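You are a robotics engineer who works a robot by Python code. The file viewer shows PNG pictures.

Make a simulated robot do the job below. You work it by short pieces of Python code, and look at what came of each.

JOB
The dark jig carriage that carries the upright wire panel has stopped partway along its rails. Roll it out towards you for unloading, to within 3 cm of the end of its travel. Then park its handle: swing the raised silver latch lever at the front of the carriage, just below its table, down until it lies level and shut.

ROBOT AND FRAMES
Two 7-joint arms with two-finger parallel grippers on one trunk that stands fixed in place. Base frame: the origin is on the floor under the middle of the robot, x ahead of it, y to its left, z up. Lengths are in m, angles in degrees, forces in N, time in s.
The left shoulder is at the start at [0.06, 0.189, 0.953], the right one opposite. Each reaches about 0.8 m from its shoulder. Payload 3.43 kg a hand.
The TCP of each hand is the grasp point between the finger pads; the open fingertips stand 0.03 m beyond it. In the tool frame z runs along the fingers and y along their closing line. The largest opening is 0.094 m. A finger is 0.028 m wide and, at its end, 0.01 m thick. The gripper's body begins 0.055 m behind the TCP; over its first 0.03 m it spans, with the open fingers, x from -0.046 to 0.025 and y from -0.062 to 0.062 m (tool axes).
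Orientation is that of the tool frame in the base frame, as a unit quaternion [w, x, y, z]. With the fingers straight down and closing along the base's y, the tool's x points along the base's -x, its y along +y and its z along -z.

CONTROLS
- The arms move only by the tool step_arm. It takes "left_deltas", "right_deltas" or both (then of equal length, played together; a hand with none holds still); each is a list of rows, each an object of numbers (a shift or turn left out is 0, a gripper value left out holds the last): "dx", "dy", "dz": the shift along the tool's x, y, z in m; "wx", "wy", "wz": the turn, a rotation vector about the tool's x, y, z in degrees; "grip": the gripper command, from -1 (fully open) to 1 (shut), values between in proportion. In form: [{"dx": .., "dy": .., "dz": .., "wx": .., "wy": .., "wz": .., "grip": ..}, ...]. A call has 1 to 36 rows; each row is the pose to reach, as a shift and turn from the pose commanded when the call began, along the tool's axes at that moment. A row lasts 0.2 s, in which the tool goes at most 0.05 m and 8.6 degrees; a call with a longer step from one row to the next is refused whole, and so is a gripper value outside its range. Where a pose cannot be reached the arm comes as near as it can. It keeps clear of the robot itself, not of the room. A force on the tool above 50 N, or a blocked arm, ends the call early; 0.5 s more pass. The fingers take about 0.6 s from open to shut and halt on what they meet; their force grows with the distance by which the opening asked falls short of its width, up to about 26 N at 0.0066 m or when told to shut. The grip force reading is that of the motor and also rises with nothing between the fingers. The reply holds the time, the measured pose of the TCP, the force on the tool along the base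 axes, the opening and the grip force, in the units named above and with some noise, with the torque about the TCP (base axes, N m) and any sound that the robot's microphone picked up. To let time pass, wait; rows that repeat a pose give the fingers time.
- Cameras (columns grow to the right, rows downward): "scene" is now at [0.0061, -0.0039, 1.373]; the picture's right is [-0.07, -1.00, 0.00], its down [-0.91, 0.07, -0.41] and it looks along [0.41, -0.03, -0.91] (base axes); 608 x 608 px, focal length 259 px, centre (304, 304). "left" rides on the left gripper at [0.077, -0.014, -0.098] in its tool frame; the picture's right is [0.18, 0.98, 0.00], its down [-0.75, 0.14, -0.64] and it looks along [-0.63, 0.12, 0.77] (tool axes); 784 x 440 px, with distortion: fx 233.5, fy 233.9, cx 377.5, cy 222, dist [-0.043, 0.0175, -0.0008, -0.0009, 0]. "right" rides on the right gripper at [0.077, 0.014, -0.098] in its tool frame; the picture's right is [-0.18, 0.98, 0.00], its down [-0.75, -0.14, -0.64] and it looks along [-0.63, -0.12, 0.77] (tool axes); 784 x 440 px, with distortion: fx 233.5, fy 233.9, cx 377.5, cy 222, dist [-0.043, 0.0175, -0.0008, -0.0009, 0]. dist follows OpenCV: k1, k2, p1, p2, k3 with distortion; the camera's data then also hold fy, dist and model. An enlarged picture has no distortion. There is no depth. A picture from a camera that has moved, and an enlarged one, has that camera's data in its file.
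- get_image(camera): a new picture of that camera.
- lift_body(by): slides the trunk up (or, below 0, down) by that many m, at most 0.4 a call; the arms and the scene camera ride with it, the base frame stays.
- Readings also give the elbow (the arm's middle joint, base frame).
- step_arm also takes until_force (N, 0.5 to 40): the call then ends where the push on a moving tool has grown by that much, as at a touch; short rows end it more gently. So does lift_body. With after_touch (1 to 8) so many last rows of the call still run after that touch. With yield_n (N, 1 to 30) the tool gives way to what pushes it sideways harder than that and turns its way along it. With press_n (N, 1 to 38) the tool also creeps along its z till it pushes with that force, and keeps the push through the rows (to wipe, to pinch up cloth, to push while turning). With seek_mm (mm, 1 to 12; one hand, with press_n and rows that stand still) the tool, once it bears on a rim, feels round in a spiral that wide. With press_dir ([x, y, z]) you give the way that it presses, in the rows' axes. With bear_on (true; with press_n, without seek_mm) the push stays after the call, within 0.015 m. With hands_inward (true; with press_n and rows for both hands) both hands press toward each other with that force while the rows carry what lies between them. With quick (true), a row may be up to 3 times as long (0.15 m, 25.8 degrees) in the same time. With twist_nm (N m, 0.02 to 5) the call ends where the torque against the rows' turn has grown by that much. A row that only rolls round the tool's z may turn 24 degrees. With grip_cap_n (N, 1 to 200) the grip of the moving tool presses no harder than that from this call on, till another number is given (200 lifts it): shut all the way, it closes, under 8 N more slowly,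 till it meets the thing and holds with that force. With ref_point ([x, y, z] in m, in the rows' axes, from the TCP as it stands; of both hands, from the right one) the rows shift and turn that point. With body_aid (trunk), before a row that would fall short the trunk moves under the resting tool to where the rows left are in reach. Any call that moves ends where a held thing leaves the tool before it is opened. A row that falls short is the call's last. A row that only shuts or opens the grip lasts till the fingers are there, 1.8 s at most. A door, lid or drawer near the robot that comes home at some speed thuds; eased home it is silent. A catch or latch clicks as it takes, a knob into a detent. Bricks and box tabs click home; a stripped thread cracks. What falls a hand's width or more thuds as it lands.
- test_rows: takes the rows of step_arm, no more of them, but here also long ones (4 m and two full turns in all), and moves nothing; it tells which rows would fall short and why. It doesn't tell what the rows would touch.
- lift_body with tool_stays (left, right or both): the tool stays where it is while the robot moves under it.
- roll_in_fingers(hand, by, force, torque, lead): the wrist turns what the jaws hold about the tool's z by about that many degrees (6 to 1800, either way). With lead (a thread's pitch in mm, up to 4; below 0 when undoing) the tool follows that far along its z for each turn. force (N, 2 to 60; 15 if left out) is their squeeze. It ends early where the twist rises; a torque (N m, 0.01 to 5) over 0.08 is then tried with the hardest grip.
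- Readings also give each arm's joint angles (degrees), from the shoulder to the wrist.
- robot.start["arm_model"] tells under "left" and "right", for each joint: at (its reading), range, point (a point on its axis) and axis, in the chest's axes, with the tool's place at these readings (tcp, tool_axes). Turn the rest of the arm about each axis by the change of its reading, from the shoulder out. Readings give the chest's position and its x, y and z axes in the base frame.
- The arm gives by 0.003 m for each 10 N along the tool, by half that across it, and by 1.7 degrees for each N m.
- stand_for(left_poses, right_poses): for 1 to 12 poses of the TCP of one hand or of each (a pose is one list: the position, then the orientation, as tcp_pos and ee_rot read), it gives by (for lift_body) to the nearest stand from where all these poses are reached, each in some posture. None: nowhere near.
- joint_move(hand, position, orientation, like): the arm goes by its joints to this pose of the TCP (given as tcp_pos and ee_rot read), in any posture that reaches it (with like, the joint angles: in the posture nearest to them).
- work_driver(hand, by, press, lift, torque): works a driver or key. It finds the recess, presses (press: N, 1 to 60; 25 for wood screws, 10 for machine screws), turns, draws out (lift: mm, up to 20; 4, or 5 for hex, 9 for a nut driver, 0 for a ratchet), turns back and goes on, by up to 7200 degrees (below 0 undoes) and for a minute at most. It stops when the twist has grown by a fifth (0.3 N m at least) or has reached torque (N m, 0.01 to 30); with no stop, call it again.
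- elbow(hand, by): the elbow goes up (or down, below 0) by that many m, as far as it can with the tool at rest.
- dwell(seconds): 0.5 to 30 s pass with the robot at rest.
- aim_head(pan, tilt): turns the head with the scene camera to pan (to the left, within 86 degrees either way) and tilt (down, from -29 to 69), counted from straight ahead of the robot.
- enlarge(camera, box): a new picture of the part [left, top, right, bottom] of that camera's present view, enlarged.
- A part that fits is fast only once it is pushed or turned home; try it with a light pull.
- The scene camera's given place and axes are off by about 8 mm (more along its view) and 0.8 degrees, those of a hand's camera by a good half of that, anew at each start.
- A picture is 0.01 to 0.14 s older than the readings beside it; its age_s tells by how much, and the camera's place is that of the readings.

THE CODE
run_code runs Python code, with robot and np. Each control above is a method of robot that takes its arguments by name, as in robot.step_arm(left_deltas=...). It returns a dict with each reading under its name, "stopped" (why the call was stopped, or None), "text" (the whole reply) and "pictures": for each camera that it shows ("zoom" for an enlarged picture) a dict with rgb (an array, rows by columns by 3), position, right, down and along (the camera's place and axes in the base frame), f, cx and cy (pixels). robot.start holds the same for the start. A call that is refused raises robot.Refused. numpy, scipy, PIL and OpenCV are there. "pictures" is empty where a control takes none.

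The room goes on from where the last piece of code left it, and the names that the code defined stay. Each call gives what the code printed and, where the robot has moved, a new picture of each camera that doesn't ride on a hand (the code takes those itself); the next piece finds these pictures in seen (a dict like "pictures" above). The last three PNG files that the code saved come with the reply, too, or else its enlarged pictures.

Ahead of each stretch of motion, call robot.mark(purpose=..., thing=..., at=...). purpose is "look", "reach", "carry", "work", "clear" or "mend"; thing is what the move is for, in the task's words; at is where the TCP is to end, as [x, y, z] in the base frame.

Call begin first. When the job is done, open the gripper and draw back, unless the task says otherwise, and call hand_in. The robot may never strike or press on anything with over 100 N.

Request:
begin()

```text
The code runs in /workdir/runs/start0.
clock: 0.0
left_tcp_pos: [0.4283, 0.313, 0.7873]
left_ee_rot: [-0.001, 0.0, 1.0, -0.001]
left_wrist_force: [-0.6, 0.6, 0.5]
left_torque: [0.02, 0.02, -0.01]
left_width: 0.0942
left_finger_force: 0.2
left_joint angles: [18.7, 23.8, 19.5, 100.3, 0.0, 36.5, -18.7]
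left_elbow: [0.2479, 0.2505, 1.1935]
right_tcp_pos: [0.4459, -0.1226, 0.785]
right_ee_rot: [0.0, 0.0, 1.0, 0.0]
right_wrist_force: [-1.1, -0.1, -0.3]
right_torque: [-0.03, 0.01, -0.02]
right_width: 0.0941
right_finger_force: 0.2
right_joint angles: [-9.8, 17.5, 33.2, 90.1, 0.0, 39.2, 9.8]
right_elbow: [0.2499, -0.1566, 1.1804]
trunk travel left (down, up): [-0.525, 0.465]
chest position: [0.0009, 0.0005, 0.9524]
chest axes: [[1.0, -0.0002, -0.0017], [0.0002, 1.0, -0.0005], [0.0017, 0.0005, 1.0]]
head pan, tilt: [-4.1, 65.8]
at 0 s; pictures: scene
```

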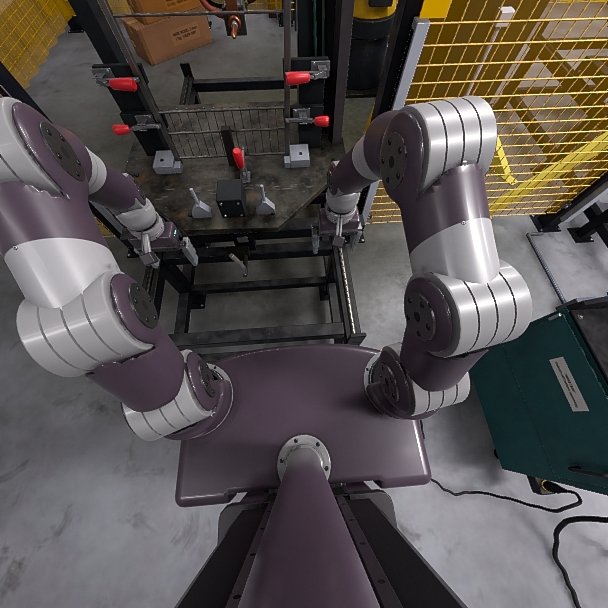

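```python
from PIL import Image
print(robot.start.keys())
print({k:v for k,v in robot.start['pictures']['scene'].items() if k!='rgb'})
def save(p,name):
    Image.fromarray(p['rgb']).save(name)
z=robot.enlarge(camera='scene',box=[130,140,380,390])
save(z['pictures']['zoom'],'z1.png')
L=robot.get_image(camera='left');R=robot.get_image(camera='right')
save(L['pictures']['left'],'l.png');save(R['pictures']['right'],'r.png')
print({k:v for k,v in L['pictures']['left'].items() if k!='rgb'})
print({k:v for k,v in R['pictures']['right'].items() if k!='rgb'})
print(robot.start['arm_model'])
```

```text
dict_keys(['stopped', 'text', 'clock', 'left_tcp_pos', 'left_ee_rot', 'left_wrist_force', 'left_torque', 'left_width', 'left_finger_force', 'left_joint angles', 'left_elbow', 'right_tcp_pos', 'right_ee_rot', 'right_wrist_force', 'right_torque', 'right_width', 'right_finger_force', 'right_joint angles', 'right_elbow', 'trunk travel left (down, up)', 'chest position', 'chest axes', 'head pan, tilt', 'pictures', 'arm_model'])
{'position': array([ 0.0061, -0.0039,  1.373 ]), 'right': array([-7.250e-02, -9.974e-01,  7.000e-04]), 'down': array([-0.9106,  0.066 , -0.4081]), 'along': array([ 0.407 , -0.0302, -0.9129]), 'f': 258.6, 'cx': 304.0, 'cy': 304.0, 'age_s': 0.037}
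{'position': array([0.3519, 0.2988, 0.8851]), 'right': array([-1.841e-01,  9.829e-01, -6.000e-04]), 'down': array([0.7535, 0.1415, 0.642 ]), 'along': array([ 0.6311,  0.1177, -0.7667]), 'f': 233.5, 'cx': 377.5, 'cy': 222.0, 'fy': 233.9, 'dist': array([-0.043 ,  0.0175, -0.0008, -0.0009,  0.    ]), 'model': 'radial', 'age_s': 0.041}
{'position': array([ 0.3702, -0.1073,  0.8814]), 'right': array([ 0.1861,  0.9826, -0.0018]), 'down': array([ 0.754 , -0.1416,  0.6415]), 'along': array([ 0.6301, -0.1207, -0.7672]), 'f': 233.5, 'cx': 377.5, 'cy': 222.0, 'fy': 233.9, 'dist': array([-0.043 ,  0.0175, -0.0008, -0.0009,  0.    ]), 'model': 'radial', 'age_s': 0.014}
{'left': {'at': [18.69, 23.76, 19.46, 100.29, 0.01, 36.46, -18.72], 'range': [[-129.0, 129.0], [-18.0, 155.0], [-26.0, 95.0], [2.0, 147.0], [-164.0, 164.0], [-115.0, 55.0], [-172.0, 172.0]], 'point': [[0.0586, 0.1884, -0.0994], [0.0584, 0.1883, 0.0006], [0.1187, 0.2087, 0.146], [0.2455, 0.2516, 0.2382], [0.3208, 0.2771, 0.1894], [0.4246, 0.3122, 0.0417], [0.4248, 0.3123, -0.0283]], 'axis': [[-0.0017, -0.0005, 1.0], [-0.3205, 0.9473, 0.0], [-0.3205, 0.9473, 0.0], [-0.3205, 0.9473, 0.0], [-0.5647, -0.191, 0.8029], [-0.3206, 0.9472, -0.0001], [-0.0022, -0.0006, 1.0]], 'slides': [False, False, False, False, False, False, False], 'tcp': [0.4251, 0.3123, -0.1633], 'tool_axes': [[-1.0, 0.0002, -0.0022], [0.0002, 1.0, 0.0006], [0.0022, 0.0006, -1.0]]}, 'right': {'at': [-9.79, 17.46, 33.21, 90.1, -0.02, 39.19, 9.81], 'range': [[-129.0, 129.0], [-18.0, 155.0], [-26.0, 95.0], [2.0, 147.0], [-164.0, 164.0], [-115.0, 55.0], [-172.0, 172.0]], 'point': [[0.0586, -0.1893, -0.0996], [0.0584, -0.1893, 0.0004], [0.1051, -0.1813, 0.1519], [0.2476, -0.1567, 0.226], [0.3281, -0.1428, 0.181], [0.443, -0.123, 0.0388], [0.4432, -0.1229, -0.0312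]], 'axis': [[0.0017, 0.0005, -1.0], [-0.1701, 0.9854, 0.0002], [-0.1701, 0.9854, 0.0002], [-0.1701, 0.9854, 0.0002], [0.6246, 0.108, -0.7734], [-0.1703, 0.9854, 0.0001], [0.0026, 0.0005, -1.0]], 'slides': [False, False, False, False, False, False, False], 'tcp': [0.4435, -0.1229, -0.1662], 'tool_axes': [[-1.0, 0.0001, -0.0026], [0.0001, 1.0, 0.0005], [0.0026, 0.0005, -1.0]]}}
at 0 s; pictures: z1.png, l.png, r.png
```

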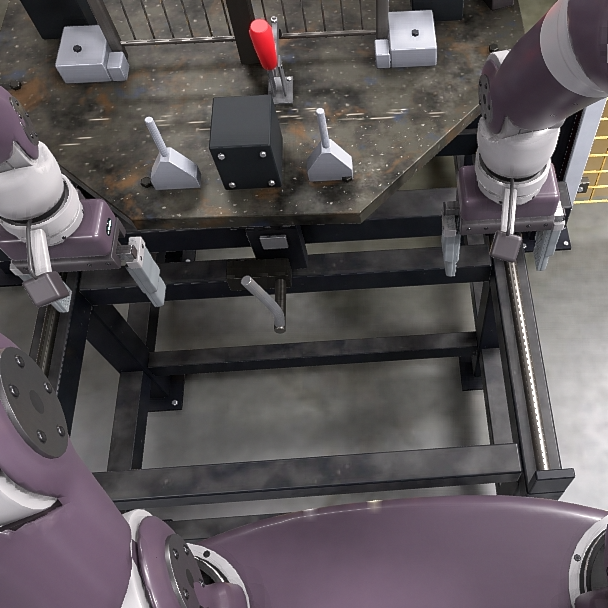

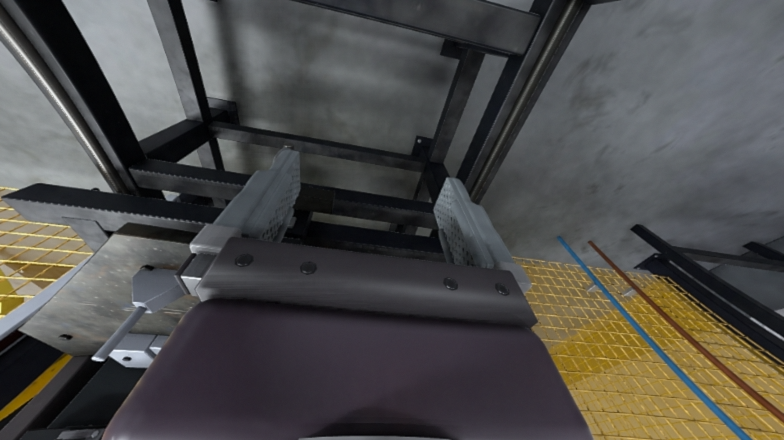

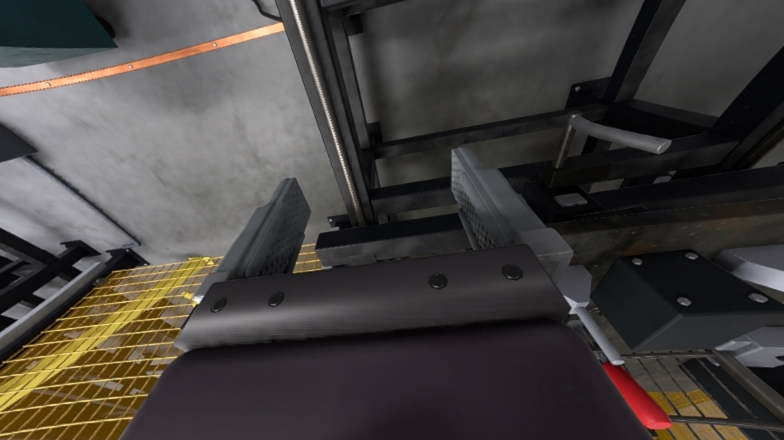

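```python
S0=robot.start['pictures']['scene']
R0=R['pictures']['right'];L0=L['pictures']['left']
zs=robot.enlarge(camera='scene',box=[205,215,285,295])['pictures']['zoom'];save(zs,'z1.png')
zr=robot.enlarge(camera='right',box=[510,80,690,260])['pictures']['zoom'];save(zr,'z2.png')
zt=robot.enlarge(camera='scene',box=[60,0,380,320])['pictures']['zoom'];save(zt,'z3.png')
for z in (zs,zr,zt): print({k:v for k,v in z.items() if k!='rgb'}, z['rgb'].shape)
```

```text
{'position': array([ 0.0061, -0.0039,  1.373 ]), 'right': array([-7.250e-02, -9.974e-01,  7.000e-04]), 'down': array([-0.9106,  0.066 , -0.4081]), 'along': array([ 0.407 , -0.0302, -0.9129]), 'f': 1965.1, 'cx': 752.4, 'cy': 676.4, 'age_s': 0.037} (608, 608, 3)
{'position': array([ 0.3702, -0.1073,  0.8814]), 'right': array([ 0.1861,  0.9826, -0.0018]), 'down': array([ 0.754 , -0.1416,  0.6415]), 'along': array([ 0.6301, -0.1207, -0.7672]), 'f': 560.8, 'cx': -153.7, 'cy': 349.2, 'age_s': 0.014} (443, 784, 3)
{'position': array([ 0.0061, -0.0039,  1.373 ]), 'right': array([-7.250e-02, -9.974e-01,  7.000e-04]), 'down': array([-0.9106,  0.066 , -0.4081]), 'along': array([ 0.407 , -0.0302, -0.9129]), 'f': 491.3, 'cx': 463.6, 'cy': 577.6, 'age_s': 0.037} (608, 608, 3)
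at 0 s; pictures: z1.png, z2.png, z3.png
```

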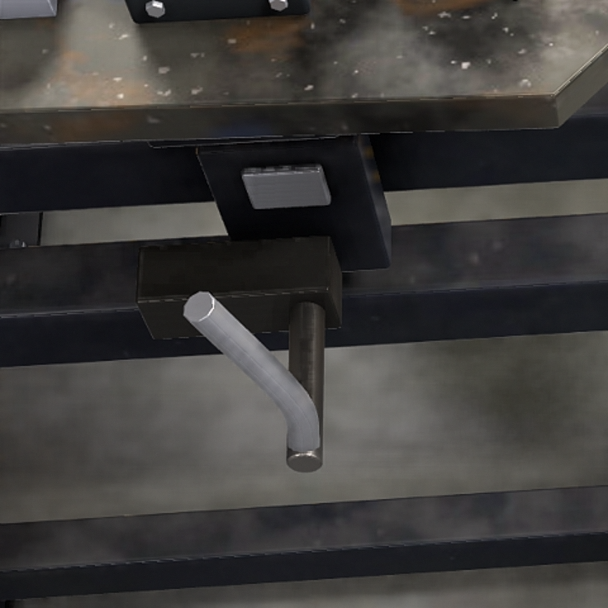

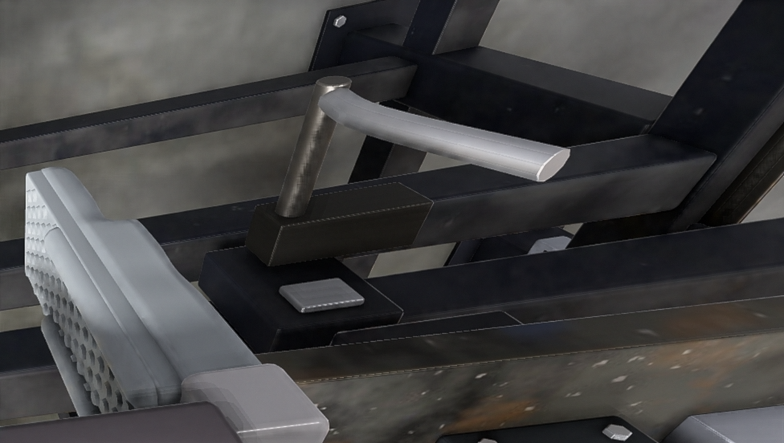

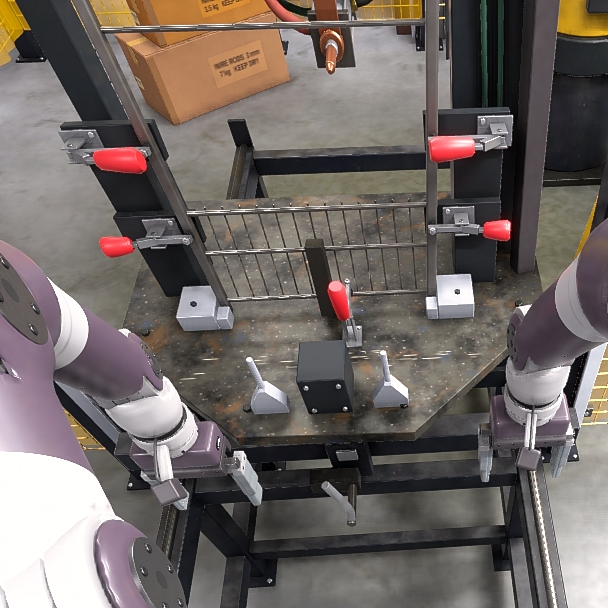

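```python
import cv2
def ray(p,u,v):
    if 'dist' in p and p.get('dist') is not None:
        K=np.array([[p['f'],0,p['cx']],[0,p.get('fy',p['f']),p['cy']],[0,0,1]])
        x,y=cv2.undistortPoints(np.array([[[u,v]]],float),K,np.array(p['dist']))[0,0]
    else:
        x=(u-p['cx'])/p['f'];y=(v-p['cy'])/p['f']
    d=p['along']+x*p['right']+y*p['down']
    return np.array(p['position']),d/np.linalg.norm(d)
def tri(*obs):
    A=np.zeros((3,3));b=np.zeros(3);rs=[ray(*o) for o in obs]
    for o,d in rs:
        M=np.eye(3)-np.outer(d,d);A+=M;b+=M@o
    X=np.linalg.solve(A,b)
    return X.round(4),[round(float(np.linalg.norm(np.cross(X-o,d))),4) for o,d in rs]
def atz(p,u,v,z):
    o,d=ray(p,u,v);return (o+d*(z-o[2])/d[2]).round(4)
def proj(p,X):
    d=np.array(X)-p['position'];z=d@p['along']
    x=d@p['right']/z;y=d@p['down']/z
    if p.get('dist') is not None:
        k1,k2,p1,p2,k3=p['dist'];r=x*x+y*y;s=1+k1*r+k2*r*r+k3*r**3
        x,y=x*s+2*p1*x*y+p2*(r+2*x*x),y*s+p1*(r+2*y*y)+2*p2*x*y
    return np.array([p['cx']+p['f']*x,p['cy']+p.get('fy',p['f'])*y])
for n,a,b in [('shaft end',(304,461),(334,82)),('tip',(199,306),(553,164)),('shaftbase',(307,314),(291,211)),
  ('blk top front L',(138,300),(433,201)),('blk top front R',(338,289),(282,226)),('blk bottom front R',(340,327),(254,208)),('blk bot front L',(154,338),(400,182)),
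  ('plate top L',(243,173),(364,300)),('plate top R',(321,169),(303,309)),('plate bot R',(331,204),(279,287)),('plate bot L',(254,208),(339,279)),('bend',(303,408),(362,113))]:
    print(n,tri((zs,*a),(zr,*b)))
```

```text
shaft end (array([0.5323, 0.1872, 0.4911]), [0.0048, 0.0048])
tip (array([0.5418, 0.2103, 0.6169]), [0.0049, 0.0049])
shaftbase (array([0.6261, 0.1893, 0.4878]), [0.0039, 0.0039])
blk top front L (array([0.6267, 0.274 , 0.5061]), [0.0053, 0.0053])
blk top front R (array([0.6221, 0.1678, 0.5132]), [0.0045, 0.0045])
blk bottom front R (array([0.6317, 0.1758, 0.466 ]), [0.0039, 0.0039])
blk bot front L (array([0.6258, 0.2746, 0.4734]), [0.0046, 0.0046])
plate top L (array([0.6656, 0.2092, 0.5569]), [0.0045, 0.0045])
plate top R (array([0.666 , 0.1696, 0.5565]), [0.0042, 0.0042])
plate bot R (array([0.6666, 0.1699, 0.5272]), [0.0041, 0.0041])
plate bot L (array([0.6651, 0.2097, 0.5297]), [0.004, 0.004])
bend (array([0.5382, 0.1797, 0.5316]), [0.0049, 0.0049])
at 0 s; pictures: none, as the robot has not moved
```

```python
za=robot.enlarge(camera='scene',box=[280,210,420,350])['pictures']['zoom'];save(za,'z1.png')
zb=robot.enlarge(camera='right',box=[230,0,470,270])['pictures']['zoom'];save(zb,'z2.png')
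zc=robot.enlarge(camera='left',box=[0,0,330,330])['pictures']['zoom'];save(zc,'z3.png')
print(proj(L0,[0.54,0.21,0.617]),proj(L0,[0.532,0.187,0.49]))
```

```text
[287.40361872 190.14141064] [295.45404076 145.01786258]
at 0 s; pictures: z1.png, z2.png, z3.png
```

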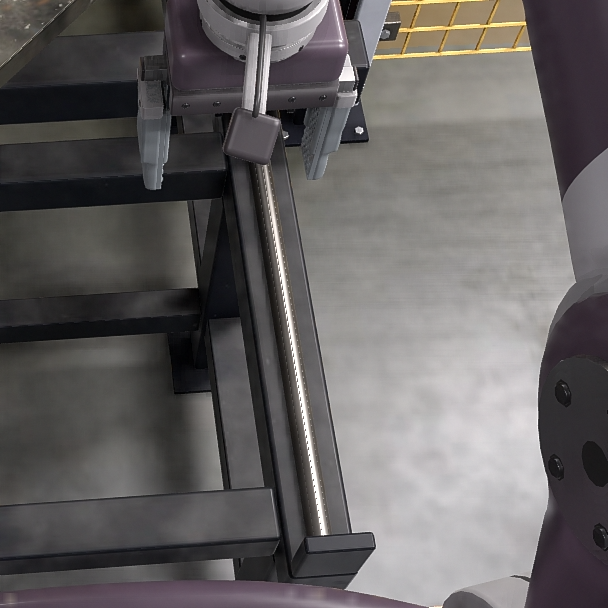

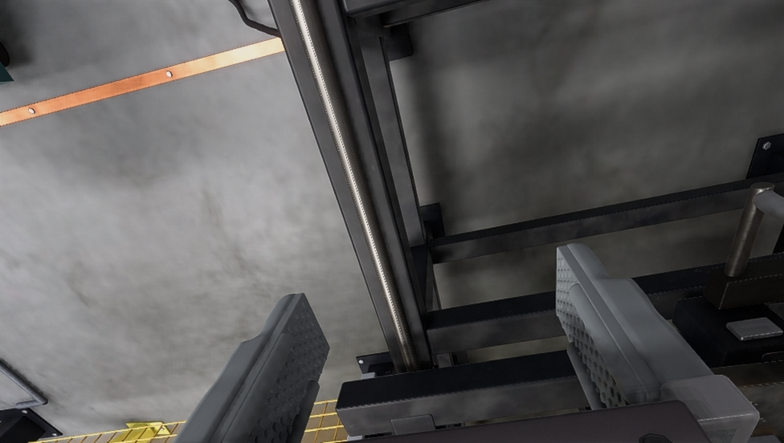

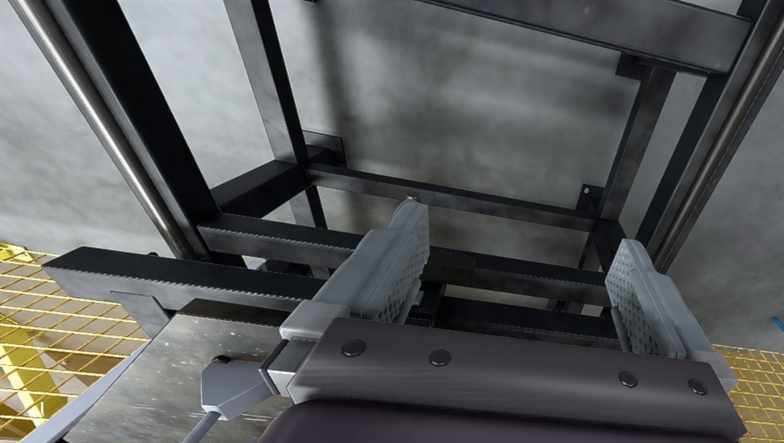

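```python
zd=robot.enlarge(camera='left',box=[250,120,350,220])['pictures']['zoom'];save(zd,'z1.png')
print(tri((zc,413,199),(zr,334,82)),tri((zc,413,199),(zs,304,461)),tri((zc,413,199),(zs,304,461),(zr,334,82)))
# frame
print('crossbeam2 right end top front', tri((za,225,170),(zb,427,330)), tri((zb,427,330),(zc,208,248)))
print('carriage beam right end', tri((zb,343,382),(zc,83,246)),tri((zb,337,408),(zc,41,266)))
print('crossbeam1 right top rear', tri((za,272,488),(zb,350,17)))
ze=robot.enlarge(camera='scene',box=[140,90,340,290])['pictures']['zoom'];save(ze,'z2.png')
zf=robot.enlarge(camera='right',box=[500,180,784,440])['pictures']['zoom'];save(zf,'z3.png')
for z in (0.35,0.4,0.45): print(z,atz(za,318,537,z),atz(za,262,170,z),atz(zb,410,370,z),atz(zb,303,0,z),atz(zc,187,258,z),atz(zc,15,0,z))
```

```text
(array([0.5282, 0.178 , 0.501 ]), [0.0045, 0.0045]) (array([0.5238, 0.1834, 0.5171]), [0.0016, 0.0016]) (array([0.5284, 0.1811, 0.5027]), [0.0042, 0.0056, 0.0064])
crossbeam2 right end top front (array([ 0.5956, -0.1579,  0.5483]), [0.0033, 0.0033]) (array([ 0.6908, -0.178 ,  0.4365]), [0.0184, 0.0184])
carriage beam right end (array([ 0.698 , -0.3042,  0.4918]), [0.0012, 0.0012]) (array([ 0.6972, -0.3015,  0.5438]), [0.0015, 0.0015])
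crossbeam1 right top rear (array([ 0.334 , -0.1769,  0.4414]), [0.0003, 0.0003])
0.35 [ 0.3139 -0.2305  0.35  ] [ 0.7366 -0.2322  0.35  ] [ 0.8094 -0.242   0.35  ] [ 0.3054 -0.2345  0.35  ] [ 0.8181 -0.3338  0.35  ] [ 0.4325 -0.3462  0.35  ]
0.4 [ 0.2989 -0.2194  0.4   ] [ 0.7009 -0.221   0.4   ] [ 0.7681 -0.2293  0.4   ] [ 0.3115 -0.2225  0.4   ] [ 0.7745 -0.2747  0.4   ] [ 0.4249 -0.2859  0.4   ]
0.45 [ 0.2838 -0.2083  0.45  ] [ 0.6652 -0.2099  0.45  ] [ 0.7268 -0.2166  0.45  ] [ 0.3176 -0.2106  0.45  ] [ 0.731  -0.2156  0.45  ] [ 0.4174 -0.2257  0.45  ]
at 0 s; pictures: z1.png, z2.png, z3.png
```

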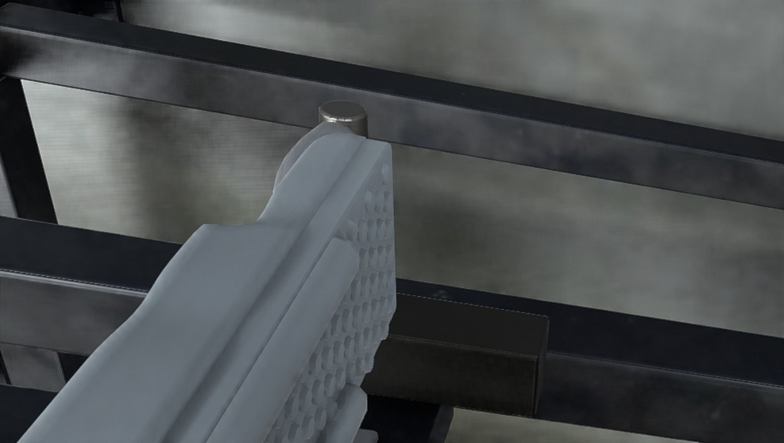

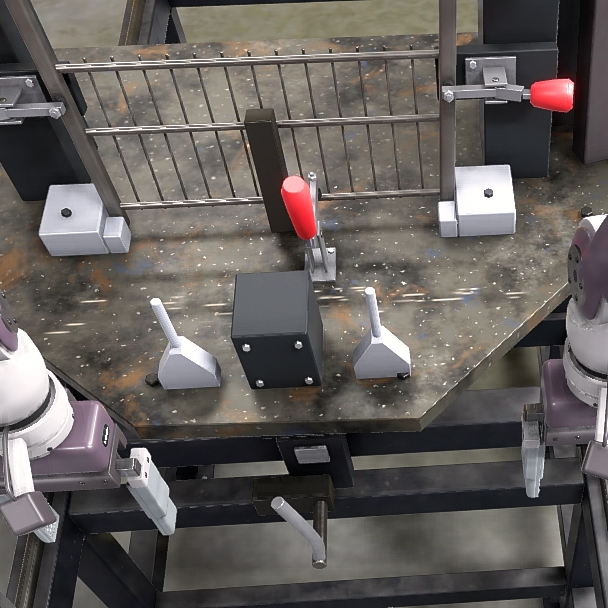

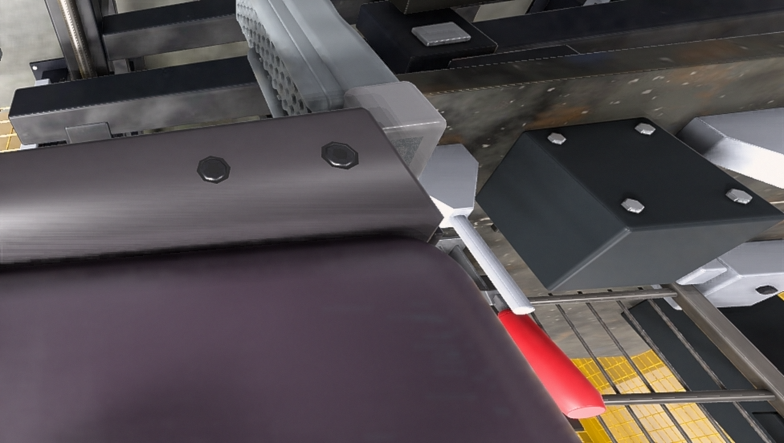

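```python
print('table corner top',tri((zs,553,95),(zc,179,315)),'bot',tri((zs,558,127),(zc,191,299)))
for a,b in [((246,347),(739,196)),((299,345),(632,206)),((260,383),(645,129)),((309,380),(557,138)),((307,335),(628,228)),((304,272),(551,291)),((370,291),(524,311)),((294,184),(586,412))]:
    print(tri((ze,*a),(zf,*b)))
print('shaft end', tri((zd,343,109),(zr,334,82)),tri((zd,343,109),(zs,304,461)))
print('blk top front L', tri((zd,543,358),(zr,433,201)),tri((zd,543,358),(zs,138,300)))
print('blk bot front L', tri((zd,547,316),(zr,400,182)),tri((zd,547,316),(zs,154,338)))
for z in (0.6,0.62,0.64): print(z,atz(zs,0,112,z),atz(zs,553,95,z),atz(zr,300,381,z),atz(zr,784,300,z),atz(ze,137,428,z),atz(ze,570,285,z))
print(robot.start['text'])
```

```text
table corner top (array([0.584 , 0.0392, 0.6981]), [0.0035, 0.0035]) bot (array([0.5793, 0.0386, 0.6827]), [0.0036, 0.0036])
(array([0.6385, 0.2127, 0.7567]), [0.0041, 0.0041])
(array([0.6385, 0.1583, 0.7564]), [0.0035, 0.0035])
(array([0.6381, 0.2121, 0.7052]), [0.0041, 0.0041])
(array([0.639 , 0.1591, 0.7045]), [0.0043, 0.0043])
(array([0.6408, 0.1476, 0.7675]), [0.003, 0.003])
(array([0.7358, 0.1534, 0.7659]), [0.0015, 0.0015])
(array([0.6628, 0.0787, 0.7993]), [0.0026, 0.0026])
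(array([0.789 , 0.1526, 0.8268]), [0.003, 0.003])
shaft end (array([0.5261, 0.1783, 0.4994]), [0.0019, 0.0019]) (array([0.5207, 0.1835, 0.5176]), [0.0008, 0.0008])
blk top front L (array([0.6169, 0.2629, 0.5149]), [0.002, 0.002]) (array([0.607 , 0.2648, 0.5372]), [0.0031, 0.0031])
blk bot front L (array([0.6143, 0.2604, 0.4864]), [0.0015, 0.0015]) (array([0.6   , 0.2628, 0.5148]), [0.0022, 0.0022])
0.6 [0.6823 0.3192 0.6   ] [0.6733 0.0463 0.6   ] [0.6866 0.1487 0.6   ] [0.6682 0.4152 0.6   ] [0.6827 0.3933 0.6   ] [ 0.887  -0.1659  0.6   ]
0.62 [0.6648 0.3109 0.62  ] [0.656 0.045 0.62 ] [0.6641 0.1305 0.62  ] [0.647  0.3781 0.62  ] [0.6652 0.3831 0.62  ] [ 0.8642 -0.1617  0.62  ]
0.64 [0.6473 0.3025 0.64  ] [0.6387 0.0437 0.64  ] [0.6416 0.1123 0.64  ] [0.6258 0.341  0.64  ] [0.6477 0.3728 0.64  ] [ 0.8414 -0.1575  0.64  ]
clock: 0.0
left_tcp_pos: [0.4283, 0.313, 0.7873]
left_ee_rot: [-0.001, 0.0, 1.0, -0.001]
left_wrist_force: [-0.6, 0.6, 0.5]
left_torque: [0.02, 0.02, -0.01]
left_width: 0.0942
left_finger_force: 0.2
left_joint angles: [18.7, 23.8, 19.5, 100.3, 0.0, 36.5, -18.7]
left_elbow: [0.2479, 0.2505, 1.1935]
right_tcp_pos: [0.4459, -0.1226, 0.785]
right_ee_rot: [0.0, 0.0, 1.0, 0.0]
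right_wrist_force: [-1.1, -0.1, -0.3]
right_torque: [-0.03, 0.01, -0.02]
right_width: 0.0941
right_finger_force: 0.2
right_joint angles: [-9.8, 17.5, 33.2, 90.1, 0.0, 39.2, 9.8]
right_elbow: [0.2499, -0.1566, 1.1804]
trunk travel left (down, up): [-0.525, 0.465]
chest position: [0.0009, 0.0005, 0.9524]
chest axes: [[1.0, -0.0002, -0.0017], [0.0002, 1.0, -0.0005], [0.0017, 0.0005, 1.0]]
head pan, tilt: [-4.1, 65.8]
at 0 s; pictures: none, as the robot has not moved
```

```python
from scipy.spatial.transform import Rotation as Rot, Slerp
def q2R(q): return Rot.from_quat([q[1],q[2],q[3],q[0]]).as_matrix()
def R2q(R):
    q=Rot.from_matrix(R).as_quat();return [float(q[3]),float(q[0]),float(q[1]),float(q[2])]
def row(P0,R0_,P,Rm,grip=None):
    d=R0_.T@(np.array(P)-P0);w=Rot.from_matrix(R0_.T@Rm).as_rotvec(degrees=True)
    r=dict(dx=float(d[0]),dy=float(d[1]),dz=float(d[2]),wx=float(w[0]),wy=float(w[1]),wz=float(w[2]))
    if grip is not None:r['grip']=float(grip)
    return r
def graspR(th,lam,beta,sg=-1):
    th,lam,beta=np.radians([th,lam,beta])
    a=np.array([0,np.cos(th),np.sin(th)]);n=np.array([0,-np.sin(th),np.cos(th)]);X=np.array([1.,0,0])
    y=sg*(np.cos(lam)*X+np.sin(lam)*n);z=np.cos(beta)*(np.sin(lam)*X-np.cos(lam)*n)+np.sin(beta)*a
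    return np.column_stack([np.cross(y,z),y,z])
PL=np.array(robot.start['left_tcp_pos']);RL=q2R(robot.start['left_ee_rot'])
C=np.array([0.535,0.181,0.503]);G=np.array([0.535,0.197,0.588])
def Rx(a): return Rot.from_euler('x',a,degrees=True).as_matrix()
for lam,beta in [(30,0),(35,-20),(45,-30),(45,-45)]:
    Rg=graspR(72,lam,beta)
    rows=[row(PL,RL,G-0.09*Rg[:,2],Rg),row(PL,RL,G,Rg)]+[row(PL,RL,G-[t,0,0],Rg) for t in np.arange(0.05,0.46,0.05)]
    print(lam,beta,Rg[:,2].round(2),robot.test_rows(left_deltas=rows)['text'],'\n')
print('rear',atz(S0,185,65,0.47),'table rear',atz(ze,300,37,0.69))
print('posts',atz(ze,447,200,0.72),atz(ze,115,220,0.72),atz(ze,490,235,0.69),atz(ze,520,178,0.69),atz(ze,590,165,0.69))
```

```text
30 0 [ 0.5   0.82 -0.27] left hand would fall short: row 1, 2, 3, 4, 5, 6, 7, 8, 9, 10, 11 (row 1: joint 6 at its end (1 is at the shoulder); short by 0.064 m and 24.0 degrees; no clear posture reaches the last pose from here; with body_aid the robot looks for a place from which the rows are in reach) 

35 -20 [ 0.54  0.63 -0.56] left hand would fall short: row 4, 5, 6, 7, 8, 9, 10, 11 (row 4: joint 3, 6, 7 at its end (1 is at the shoulder); short by 0.01 m and 0.0 degrees; no clear posture reaches the last pose from here; with body_aid the robot looks for a place from which the rows are in reach) 

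45 -30 [ 0.61  0.43 -0.66] left hand would fall short: row 4, 5, 6, 7, 8, 9, 10, 11 (row 4: joint 3, 7 at its end (1 is at the shoulder); short by 0.051 m and 0.0 degrees; no clear posture reaches the last pose from here; with body_aid the robot looks for a place from which the rows are in reach) 

45 -45 [ 0.5   0.26 -0.83] left hand would fall short: row 4, 5, 6, 7, 8, 9, 10, 11 (row 4: joint 3, 7 at its end (1 is at the shoulder); short by 0.022 m and 1.0 degrees; the last pose is in reach with the trunk moved by 0.1 m; with body_aid the robot looks for a place from which the rows are in reach) 

rear [2.1656 0.6156 0.47  ] table rear [1.3113 0.1917 0.69  ]
posts [ 0.904  -0.0064  0.72  ] [0.8972 0.3941 0.72  ] [ 0.8773 -0.057   0.69  ] [ 0.9806 -0.1032  0.69  ] [ 0.9996 -0.1971  0.69  ]
at 0 s; pictures: scene
```

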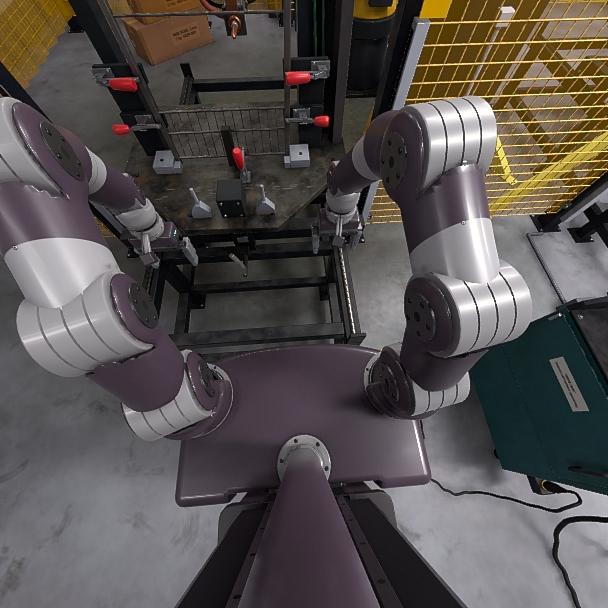

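```python
from scipy.optimize import least_squares
AM=robot.start['arm_model']
CH=np.array(robot.start['chest position']);CA=np.array(robot.start['chest axes']).T
def rotm(ax,a):
    K=np.array([[0,-ax[2],ax[1]],[ax[2],0,-ax[0]],[-ax[1],ax[0],0]]);return np.eye(3)+np.sin(a)*K+(1-np.cos(a))*K@K
MM={h:dict(at=np.array(AM[h]['at']),pt=np.array(AM[h]['point']),ax=np.array([np.array(a)/np.linalg.norm(a) for a in AM[h]['axis']]),tcp=np.array(AM[h]['tcp']),T=np.array(AM[h]['tool_axes']).T,rg=np.array(AM[h]['range'])) for h in ('left','right')}
def fk(h,q,dz=0):
    m=MM[h];Rm=np.eye(3);t=np.zeros(3);pts=[];axs=[]
    for i in range(7):
        pts.append(Rm@m['pt'][i]+t);axs.append(Rm@m['ax'][i])
        Ri=rotm(m['ax'][i],np.radians(q[i]-m['at'][i]));t=Rm@(m['pt'][i]-Ri@m['pt'][i])+t;Rm=Rm@Ri
    o=CH+[0,0,dz]
    return CA@(Rm@m['tcp']+t)+o,CA@Rm@m['T'],np.array(pts)@CA.T+o,np.array(axs)@CA.T
def ik(h,P,Rm,q0,dz=0,it=40,mar=3):
    q=np.array(q0,float);rg=MM[h]['rg'];lo=rg[:,0]+mar;hi=rg[:,1]-mar
    for k in range(it):
        p,Rc,pts,axs=fk(h,q,dz)
        e=np.r_[P-p,0.2*Rot.from_matrix(Rm@Rc.T).as_rotvec()]
        if np.linalg.norm(e)<2e-4:break
        J=np.vstack([np.cross(axs,p-pts).T,0.2*axs.T]);fr=np.ones(7,bool)
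        for _ in range(4):
            Jf=J*fr;dq=np.degrees(Jf.T@np.linalg.solve(Jf@Jf.T+1e-4*np.eye(6),e))
            bad=fr&(((q<=lo+1e-6)&(dq<0))|((q>=hi-1e-6)&(dq>0)))
            if not bad.any():break
            fr&=~bad
        s=min(1,15/max(1e-9,abs(dq).max()));q=np.clip(q+s*dq,lo,hi)
    return q,np.linalg.norm(e)
qL=MM['left']['at'];qR=MM['right']['at']
print(fk('left',qL)[:3])
def path(h,poses,q0,dz=0):
    out=[];q=q0
    for P,Rm in poses:
        q,e=ik(h,P,Rm,q,dz);out.append((q.copy(),e))
    return out
def interp(P0,R0_,P1,R1,n):
    s=Slerp([0,1],Rot.from_matrix([R0_,R1]))
    return [(P0+(P1-P0)*t,s(t).as_matrix()) for t in np.linspace(0,1,n+1)[1:]]
import time;t0=time.time()
for sg in (-1,1):
  for lam,beta in [(35,-20),(30,-35),(45,-30),(45,-45)]:
    Rg=graspR(72,lam,beta,sg)
    for dz in (0,0.1,0.2):
        o=path('left',interp(PL+[0,0,dz],RL,G,Rg,8),qL,dz)
        o2=path('left',[(G-[t,0,0],Rg) for t in np.arange(0.03,0.43,0.03)],o[-1][0],dz)
        ok=[e<0.002 for q,e in o2];n=ok.index(False) if False in ok else len(ok)
        print(sg,lam,beta,dz,'grasp',o[-1][0].round(0),round(o[-1][1],3),'pull',round(n*0.03,2),o2[max(n-1,0)][0].round(0))
print(time.time()-t0)
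```

```text
(array([0.42578485, 0.31263333, 0.78822118]), array([[-1.00000370e+00,  4.01020000e-04,  5.00120000e-04],
       [ 3.98900000e-04,  1.00000026e+00,  9.95600000e-05],
       [-5.00100000e-04,  9.96600000e-05, -1.00000404e+00]]), array([[0.0593687 , 0.18883858, 0.85280618],
       [0.05933868, 0.18878862, 0.95280657],
       [0.11988994, 0.20924926, 1.09809386],
       [0.24685526, 0.25217   , 1.19005685],
       [0.3220774 , 0.27763054, 1.14111609],
       [0.42563333, 0.31263593, 0.99322208],
       [0.42571435, 0.31270089, 0.92322169]]))
-1 35 -20 0 grasp [-18.  51.  80.  19. -90.  50. 155.] 0.0 pull 0.06 [-21.  40.  92.  27. -94.  51. 166.]
-1 35 -20 0.1 grasp [-18.  83.  62.   6. -90.  50. 156.] 0.0 pull 0.09 [-23.  69.  87.   5. -93.  52. 169.]
-1 35 -20 0.2 grasp [-18. 132.   3.  11. -86.  50. 150.] 0.0 pull 0.06 [-22. 111.  41.   5. -92.  51. 165.]
-1 30 -35 0 grasp [-13.  44.  84.  16. -69.  38. 135.] 0.0 pull 0.09 [-17.  27.  91.  43. -88.  37. 164.]
-1 30 -35 0.1 grasp [-13.  74.  68.   5. -72.  37. 139.] 0.0 pull 0.09 [-17.  57.  92.   9. -85.  37. 160.]
-1 30 -35 0.2 grasp [-13. 112.  28.   6. -72.  38. 138.] 0.0 pull 0.12 [-19.  88.  71.   5. -91.  37. 169.]
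-1 45 -30 0 grasp [ -13.   40.   87.   27. -106.   35.  162.] 0.0 pull 0.03 [ -14.   34.   92.   32. -110.   37.  169.]
-1 45 -30 0.1 grasp [ -13.   71.   74.    9. -107.   35.  164.] 0.0 pull 0.03 [ -14.   66.   83.    8. -110.   37.  169.]
-1 45 -30 0.2 grasp [-13. 109.  21.  35.  61. -39.  -2.] 0.0 pull 0.39 [-117.  100.   49.   64.  118.  -24.   57.]
-1 45 -45 0 grasp [ -7.  34.  92.  21. -78.  19. 129.] 0.0 pull 0.06 [  -8.   23.   92.   45. -114.   21.  169.]
-1 45 -45 0.1 grasp [ -7.  77.  26.  69.  43. -28.  13.] 0.0 pull 0.39 [-111.   70.   69.   89.   48.  -30.  122.]
-1 45 -45 0.2 grasp [ -7. 104.  13.  50.  50. -24.   5.] 0.0 pull 0.39 [-111.   95.   57.   70.   58.  -26.  111.]
1 35 -20 0 grasp [ -18.   65.   34.   69. -104.   52.   -1.] 0.0 pull 0.06 [-21.  43.  80.  42. -98.  52.  -6.]
1 35 -20 0.1 grasp [ -18.   88.   28.   50. -103.   52.   -4.] 0.0 pull 0.09 [-23.  69.  87.   5. -94.  52. -10.]
1 35 -20 0.2 grasp [-18. 130.  -1.  21. -90.  50. -24.] 0.0 pull 0.09 [-23. 106.  51.   5. -94.  52. -10.]
1 30 -35 0 grasp [-13.  58.  35.  70. -95.  36. -12.] 0.0 pull 0.42 [-107.   37.   76.  102.  -81.   15.   77.]
1 30 -35 0.1 grasp [-13.  79.  31.  53. -95.  36. -12.] 0.0 pull 0.42 [-107.   63.   73.   79.  -80.   15.   76.]
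1 30 -35 0.2 grasp [-13. 112.  12.  32. -85.  36. -25.] 0.0 pull 0.42 [-107.   90.   61.   59.  -63.   16.   58.]
1 45 -30 0 grasp [ -13.   53.   49.   68. -124.   42.    5.] 0.0 pull 0.15 [ -22.   29.   84.   73. -128.   52.   24.]
1 45 -30 0.1 grasp [ -13.   75.   45.   49. -124.   42.    5.] 0.0 pull 0.18 [ -25.   53.   92.   42. -125.   52.   25.]
1 45 -30 0.2 grasp [ -13.  107.   26.   28. -116.   38.   -5.] 0.0 pull 0.39 [-117.   90.   79.   32.  -44.   31.   37.]
1 45 -45 0 grasp [  -7.   43.   59.   60. -120.   21.   -7.] 0.0 pull 0.27 [ -23.   17.   92.   94. -146.   51.   45.]
1 45 -45 0.1 grasp [  -7.   66.   56.   41. -122.   22.   -4.] 0.0 pull 0.24 [ -18.   45.   92.   62. -148.   49.   41.]
1 45 -45 0.2 grasp [  -7.   97.   37.   26. -115.   20.  -12.] 0.0 pull 0.39 [-111.   83.   88.   38.  -96.   22.   82.]
8.019903659820557
at 0 s; pictures: none, as the robot has not moved
```

```python
def pose(P,Rm): return [float(x) for x in P]+R2q(Rm)
def swing(G,Rg,t,ang):
    Q=Rx(-ang);return C+Q@(G-C)-[t,0,0],Q@Rg
for h in ('left','right'):
  for lam,beta in [(30,0),(30,-20),(30,-35),(45,-15),(45,-30),(45,-45),(60,-30)]:
    Rg=graspR(72,lam,beta,-1);res=[]
    for t in (0.15,0.2,0.25,0.3,0.35,0.4):
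        ps=[pose(G,Rg),pose(G-[t,0,0],Rg)]+[pose(*swing(G,Rg,t,a)) for a in (36,72)]
        r=robot.stand_for(**{h+'_poses':ps});res.append(r.get('by'))
    print(h,lam,beta,res)
print(r['text'])
```

```text
left 30 0 [-0.1, -0.1, 0.0, None, None, None]
left 30 -20 [0.0, 0.0, 0.0, None, 0.1, None]
left 30 -35 [0.0, 0.0, 0.0, 0.1, 0.1, 0.1]
left 45 -15 [0.0, 0.0, None, 0.1, 0.1, None]
left 45 -30 [0.0, 0.0, 0.1, 0.1, 0.1, 0.1]
left 45 -45 [0.0, 0.0, 0.1, None, 0.1, 0.1]
left 60 -30 [0.0, 0.0, 0.1, 0.1, 0.1, None]
right 30 0 [-0.2, -0.2, None, None, None, None]
right 30 -20 [None, -0.3, None, None, None, None]
right 30 -35 [None, None, None, None, None, None]
right 45 -15 [-0.2, None, None, None, None, None]
right 45 -30 [None, None, None, None, None, None]
right 45 -45 [None, None, None, None, None, None]
right 60 -30 [None, None, None, None, None, None]
by: None
at 0 s; pictures: scene
```

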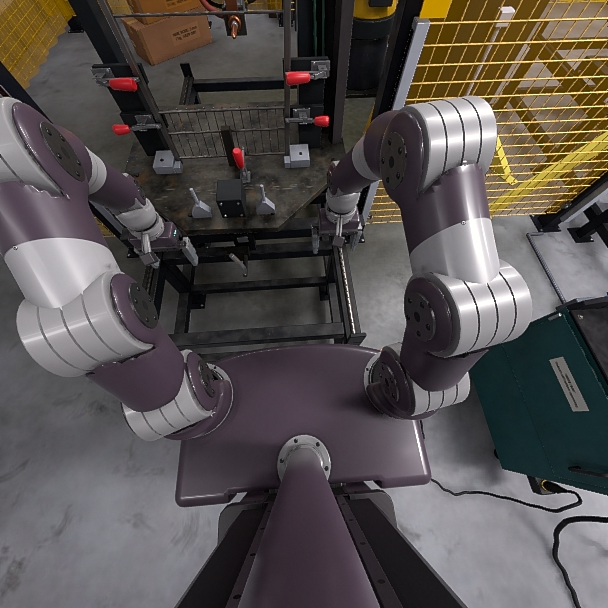

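```python
def boxpts(x,y,z,n=5):
    return np.array(np.meshgrid(np.linspace(*x,n),np.linspace(*y,n),np.linspace(*z,n))).reshape(3,-1).T
ang=np.linspace(0,2*np.pi,16,endpoint=False)
HP=np.vstack([boxpts((-0.046,0.025),(-0.062,0.062),(-0.085,-0.055)),boxpts((-0.046,0.035),(-0.065,0.065),(-0.135,-0.085)),
  boxpts((-0.014,0.014),(0.047,0.062),(-0.055,0.03),3),boxpts((-0.014,0.014),(-0.062,-0.047),(-0.055,0.03),3),
  boxpts((0.055,0.105),(-0.04,0.012),(-0.13,-0.085),3)]+[np.c_[0.052*np.cos(ang),0.052*np.sin(ang),np.full(16,z)] for z in np.arange(-0.25,-0.13,0.02)])
def dbox(P,lo,hi): return np.linalg.norm(np.maximum(0,np.maximum(np.array(lo)-P,P-np.array(hi))),axis=1).min()
def clear(P,Rm,t=0):
    W=HP@Rm.T+P
    return dict(table=round(dbox(W+[t,0,0],(0.582,-0.1,0.665),(1.3,0.5,0.70)),3),fix=round(dbox(W+[t,0,0],(0.635,0.05,0.69),(0.8,0.33,0.8)),3),blk=round(dbox(W+[t,0,0],(0.61,0.16,0.46),(0.7,0.275,0.53)),3),beam=round(dbox(W,(0.275,-0.2,0.39),(0.34,0.6,0.445)),3))
np.set_printoptions(suppress=True,linewidth=170)
for lam,beta in [(35,-35),(40,-30),(45,-35)]:
    Rg=graspR(72,lam,beta,-1)
    print('==',lam,beta,Rg[:,2].round(2),clear(G,Rg),clear(*swing(G,Rg,0.2,72),0.2))
    for dz in (0,0.1):
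        q,e=ik('left',G,Rg,[-10,65,35,70,55,-30,5],dz)
        o2=path('left',[(G-[t,0,0],Rg) for t in np.arange(0.05,0.41,0.05)],q,dz)
        print(dz,'grasp',q.round(0),round(e,3))
        for i in (2,4,6,7):
            t=0.05*(i+1);o3=path('left',[swing(G,Rg,t,a) for a in np.arange(8,73,8)],o2[i][0],dz)
            print('   t',round(t,2),o2[i][0].round(0),round(o2[i][1],3),'swing end',o3[-1][0].round(0),round(max(e for q,e in o3),3))
```

```text
== 35 -35 [ 0.47  0.46 -0.75] {'table': np.float64(0.007), 'fix': np.float64(0.063), 'blk': np.float64(0.04), 'beam': np.float64(0.177)} {'table': np.float64(0.06), 'fix': np.float64(0.118), 'blk': np.float64(0.006), 'beam': np.float64(0.007)}
0 grasp [-13.  60.  30.  77.  72. -36.  -3.] 0.0
   t 0.15 [-21.  44.  53.  94.  55. -47.  30.] 0.0 swing end [ 40.  71.  36.  78. -86. -48. 122.] 0.0
   t 0.25 [-34.  40.  65. 102.  54. -52.  50.] 0.0 swing end [ 57.  69.  42.  86. -90. -45. 105.] 0.0
   t 0.35 [-71.  41.  74. 104.  67. -40.  77.] 0.0 swing end [  82.   75.   34.   98. -104.  -34.   92.] 0.0
   t 0.4 [-104.   42.   73.  105.   81.  -21.   90.] 0.0 swing end [ -85.  111.   92.   50.   27. -112.  165.] 0.021
0.1 grasp [-13.  80.  27.  61.  71. -36.  -2.] 0.0
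   t 0.15 [-21.  66.  51.  75.  54. -48.  31.] 0.0 swing end [ 40.  96.  27.  59. -90. -48. 127.] 0.0
   t 0.25 [-34.  65.  62.  81.  54. -53.  50.] 0.0 swing end [ 57.  93.  34.  67. -94. -45. 111.] 0.0
   t 0.35 [-71.  67.  69.  82.  68. -40.  76.] 0.0 swing end [  81.   97.   27.   78. -110.  -36.  100.] 0.0
   t 0.4 [-104.   68.   67.   84.   83.  -21.   88.] 0.0 swing end [-84. 131.  80.  25.  24. -98. 157.] 0.005
== 40 -30 [ 0.56  0.48 -0.68] {'table': np.float64(0.015), 'fix': np.float64(0.071), 'blk': np.float64(0.043), 'beam': np.float64(0.163)} {'table': np.float64(0.068), 'fix': np.float64(0.125), 'blk': np.float64(0.006), 'beam': np.float64(0.004)}
0 grasp [-14.  59.  35.  76.  63. -42.   4.] 0.0
   t 0.15 [-23.  46.  55.  93.  53. -55.  32.] 0.0 swing end [ 40.  68.  43.  77. -75. -50. 110.] 0.0
   t 0.25 [-39.  44.  66. 100.  58. -59.  51.] 0.0 swing end [ 58.  67.  48.  85. -82. -48.  93.] 0.0
   t 0.35 [-83.  47.  72. 102.  78. -39.  75.] 0.0 swing end [ 86.  75.  38.  97. -97. -36.  79.] 0.0
   t 0.4 [-113.   51.   64.  106.   97.  -19.   80.] 0.0 swing end [ -78.  109.   92.   52.   28. -112.  158.] 0.026
0.1 grasp [-14.  81.  31.  58.  63. -42.   4.] 0.0
   t 0.15 [-23.  69.  53.  73.  53. -55.  32.] 0.0 swing end [ 40.  93.  34.  58. -78. -49. 115.] 0.0
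   t 0.25 [-39.  69.  62.  78.  58. -58.  50.] 0.0 swing end [ 58.  91.  39.  66. -85. -48.  98.] 0.0
   t 0.35 [-83.  72.  66.  80.  80. -38.  72.] 0.0 swing end [  86.   95.   35.   74. -105.  -37.   89.] 0.0
   t 0.4 [-113.   76.   58.   86.  102.  -19.   75.] 0.0 swing end [-78. 128.  82.  25.  26. -96. 150.] 0.026
== 45 -35 [ 0.58  0.37 -0.72] {'table': np.float64(0.016), 'fix': np.float64(0.072), 'blk': np.float64(0.045), 'beam': np.float64(0.164)} {'table': np.float64(0.075), 'fix': np.float64(0.13), 'blk': np.float64(0.009), 'beam': np.float64(0.002)}
0 grasp [-11.  55.  39.  77.  52. -37.   8.] 0.0
   t 0.15 [-18.  42.  60.  94.  42. -54.  33.] 0.0 swing end [ 43.  72.  41.  73. -83. -55. 111.] 0.0
   t 0.25 [-33.  40.  71. 100.  45. -62.  51.] 0.0 swing end [ 61.  72.  45.  82. -92. -52.  96.] 0.0
   t 0.35 [-84.  43.  78. 102.  67. -42.  83.] 0.0 swing end [  88.   81.   31.   96. -110.  -40.   87.] 0.0
   t 0.4 [-122.   45.   72.  105.   85.  -17.   95.] 0.0 swing end [ -79.  113.   92.   43.   30. -112.  155.] 0.039
0.1 grasp [-11.  76.  36.  59.  51. -38.   9.] 0.0
   t 0.15 [-18.  65.  57.  74.  41. -55.  34.] 0.0 swing end [ 43.  98.  30.  54. -87. -55. 117.] 0.0
   t 0.25 [-33.  65.  67.  78.  45. -62.  51.] 0.0 swing end [ 61.  97.  35.  62. -96. -52. 103.] 0.0
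   t 0.35 [-84.  69.  72.  80.  69. -41.  81.] 0.0 swing end [  88.  101.   27.   73. -117.  -42.   97.] 0.0
   t 0.4 [-122.   71.   66.   84.   89.  -17.   91.] 0.0 swing end [ -78.  136.   76.   20.   27. -101.  146.] 0.039
at 0 s; pictures: none, as the robot has not moved
```

```python
Rg=graspR(72,45,-25,-1);print(Rg.round(2),clear(G,Rg),clear(*swing(G,Rg,0.2,72),0.2))
Ppre=G-0.085*Rg[:,2];print(Ppre)
qpre,e=ik('left',Ppre,Rg,[-15,65,40,70,55,-45,10],0.1);print(qpre.round(1),e)
for s in np.linspace(0,1,11):
    q=qL+(qpre-qL)*s;p,Rm,pts,_=fk('left',q,0.1);print(round(s,1),p.round(3),Rm[:,2].round(2),'wrist',pts[5].round(2),{k:float(v) for k,v in clear(p,Rm).items()})
for t in (0.15,0.2,0.25,0.3,0.35,0.4):
    ps=[pose(Ppre,Rg),pose(G,Rg),pose(G-[t,0,0],Rg)]+[pose(*swing(G,Rg,t,a)) for a in (36,72)]
    print(t,robot.stand_for(left_poses=ps).get('by'))
```

```text
[[-0.3  -0.71  0.64]
 [-0.56  0.67  0.48]
 [-0.77 -0.22 -0.6 ]] {'table': np.float64(0.025), 'fix': np.float64(0.08), 'blk': np.float64(0.046), 'beam': np.float64(0.15)} {'table': np.float64(0.075), 'fix': np.float64(0.131), 'blk': np.float64(0.009), 'beam': np.float64(0.002)}
[0.48052721 0.15629397 0.6389974 ]
[-24.3  66.   43.1  70.9  61.  -53.2  15.9] 2.082447259002581e-06
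0.0 [0.426 0.313 0.888] [ 0.  0. -1.] wrist [0.43 0.31 1.09] {'table': 0.213, 'fix': 0.204, 'blk': 0.37, 'beam': 0.419}
0.1 [0.462 0.282 0.857] [ 0.1  -0.02 -0.99] wrist [0.44 0.29 1.06] {'table': 0.163, 'fix': 0.154, 'blk': 0.326, 'beam': 0.393}
0.2 [0.492 0.252 0.826] [ 0.2  -0.03 -0.98] wrist [0.45 0.26 1.03] {'table': 0.12, 'fix': 0.113, 'blk': 0.287, 'beam': 0.37}
0.3 [0.515 0.224 0.796] [ 0.29 -0.02 -0.96] wrist [0.46 0.23 0.99] {'table': 0.083, 'fix': 0.083, 'blk': 0.251, 'beam': 0.349}
0.4 [0.531 0.2   0.767] [ 0.36  0.01 -0.93] wrist [0.46 0.2  0.96] {'table': 0.051, 'fix': 0.06, 'blk': 0.22, 'beam': 0.328}
0.5 [0.539 0.18  0.739] [ 0.43  0.05 -0.9 ] wrist [0.45 0.17 0.92] {'table': 0.021, 'fix': 0.046, 'blk': 0.191, 'beam': 0.307}
0.6 [0.54  0.166 0.712] [ 0.49  0.12 -0.86] wrist [0.44 0.14 0.89] {'table': 0.0, 'fix': 0.039, 'blk': 0.167, 'beam': 0.284}
0.7 [0.534 0.156 0.688] [ 0.54  0.2  -0.82] wrist [0.42 0.12 0.86] {'table': 0.0, 'fix': 0.042, 'blk': 0.147, 'beam': 0.259}
0.8 [0.522 0.151 0.667] [ 0.58  0.29 -0.76] wrist [0.4  0.09 0.82] {'table': 0.0, 'fix': 0.056, 'blk': 0.132, 'beam': 0.23}
0.9 [0.503 0.152 0.65 ] [ 0.61  0.38 -0.69] wrist [0.38 0.07 0.79] {'table': 0.018, 'fix': 0.076, 'blk': 0.123, 'beam': 0.198}
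1.0 [0.481 0.156 0.639] [ 0.64  0.48 -0.6 ] wrist [0.35 0.06 0.76] {'table': 0.039, 'fix': 0.098, 'blk': 0.124, 'beam': 0.168}
0.15 0.0
0.2 0.0
0.25 0.1
0.3 0.1
0.35 0.1
0.4 None
at 0 s; pictures: scene
```

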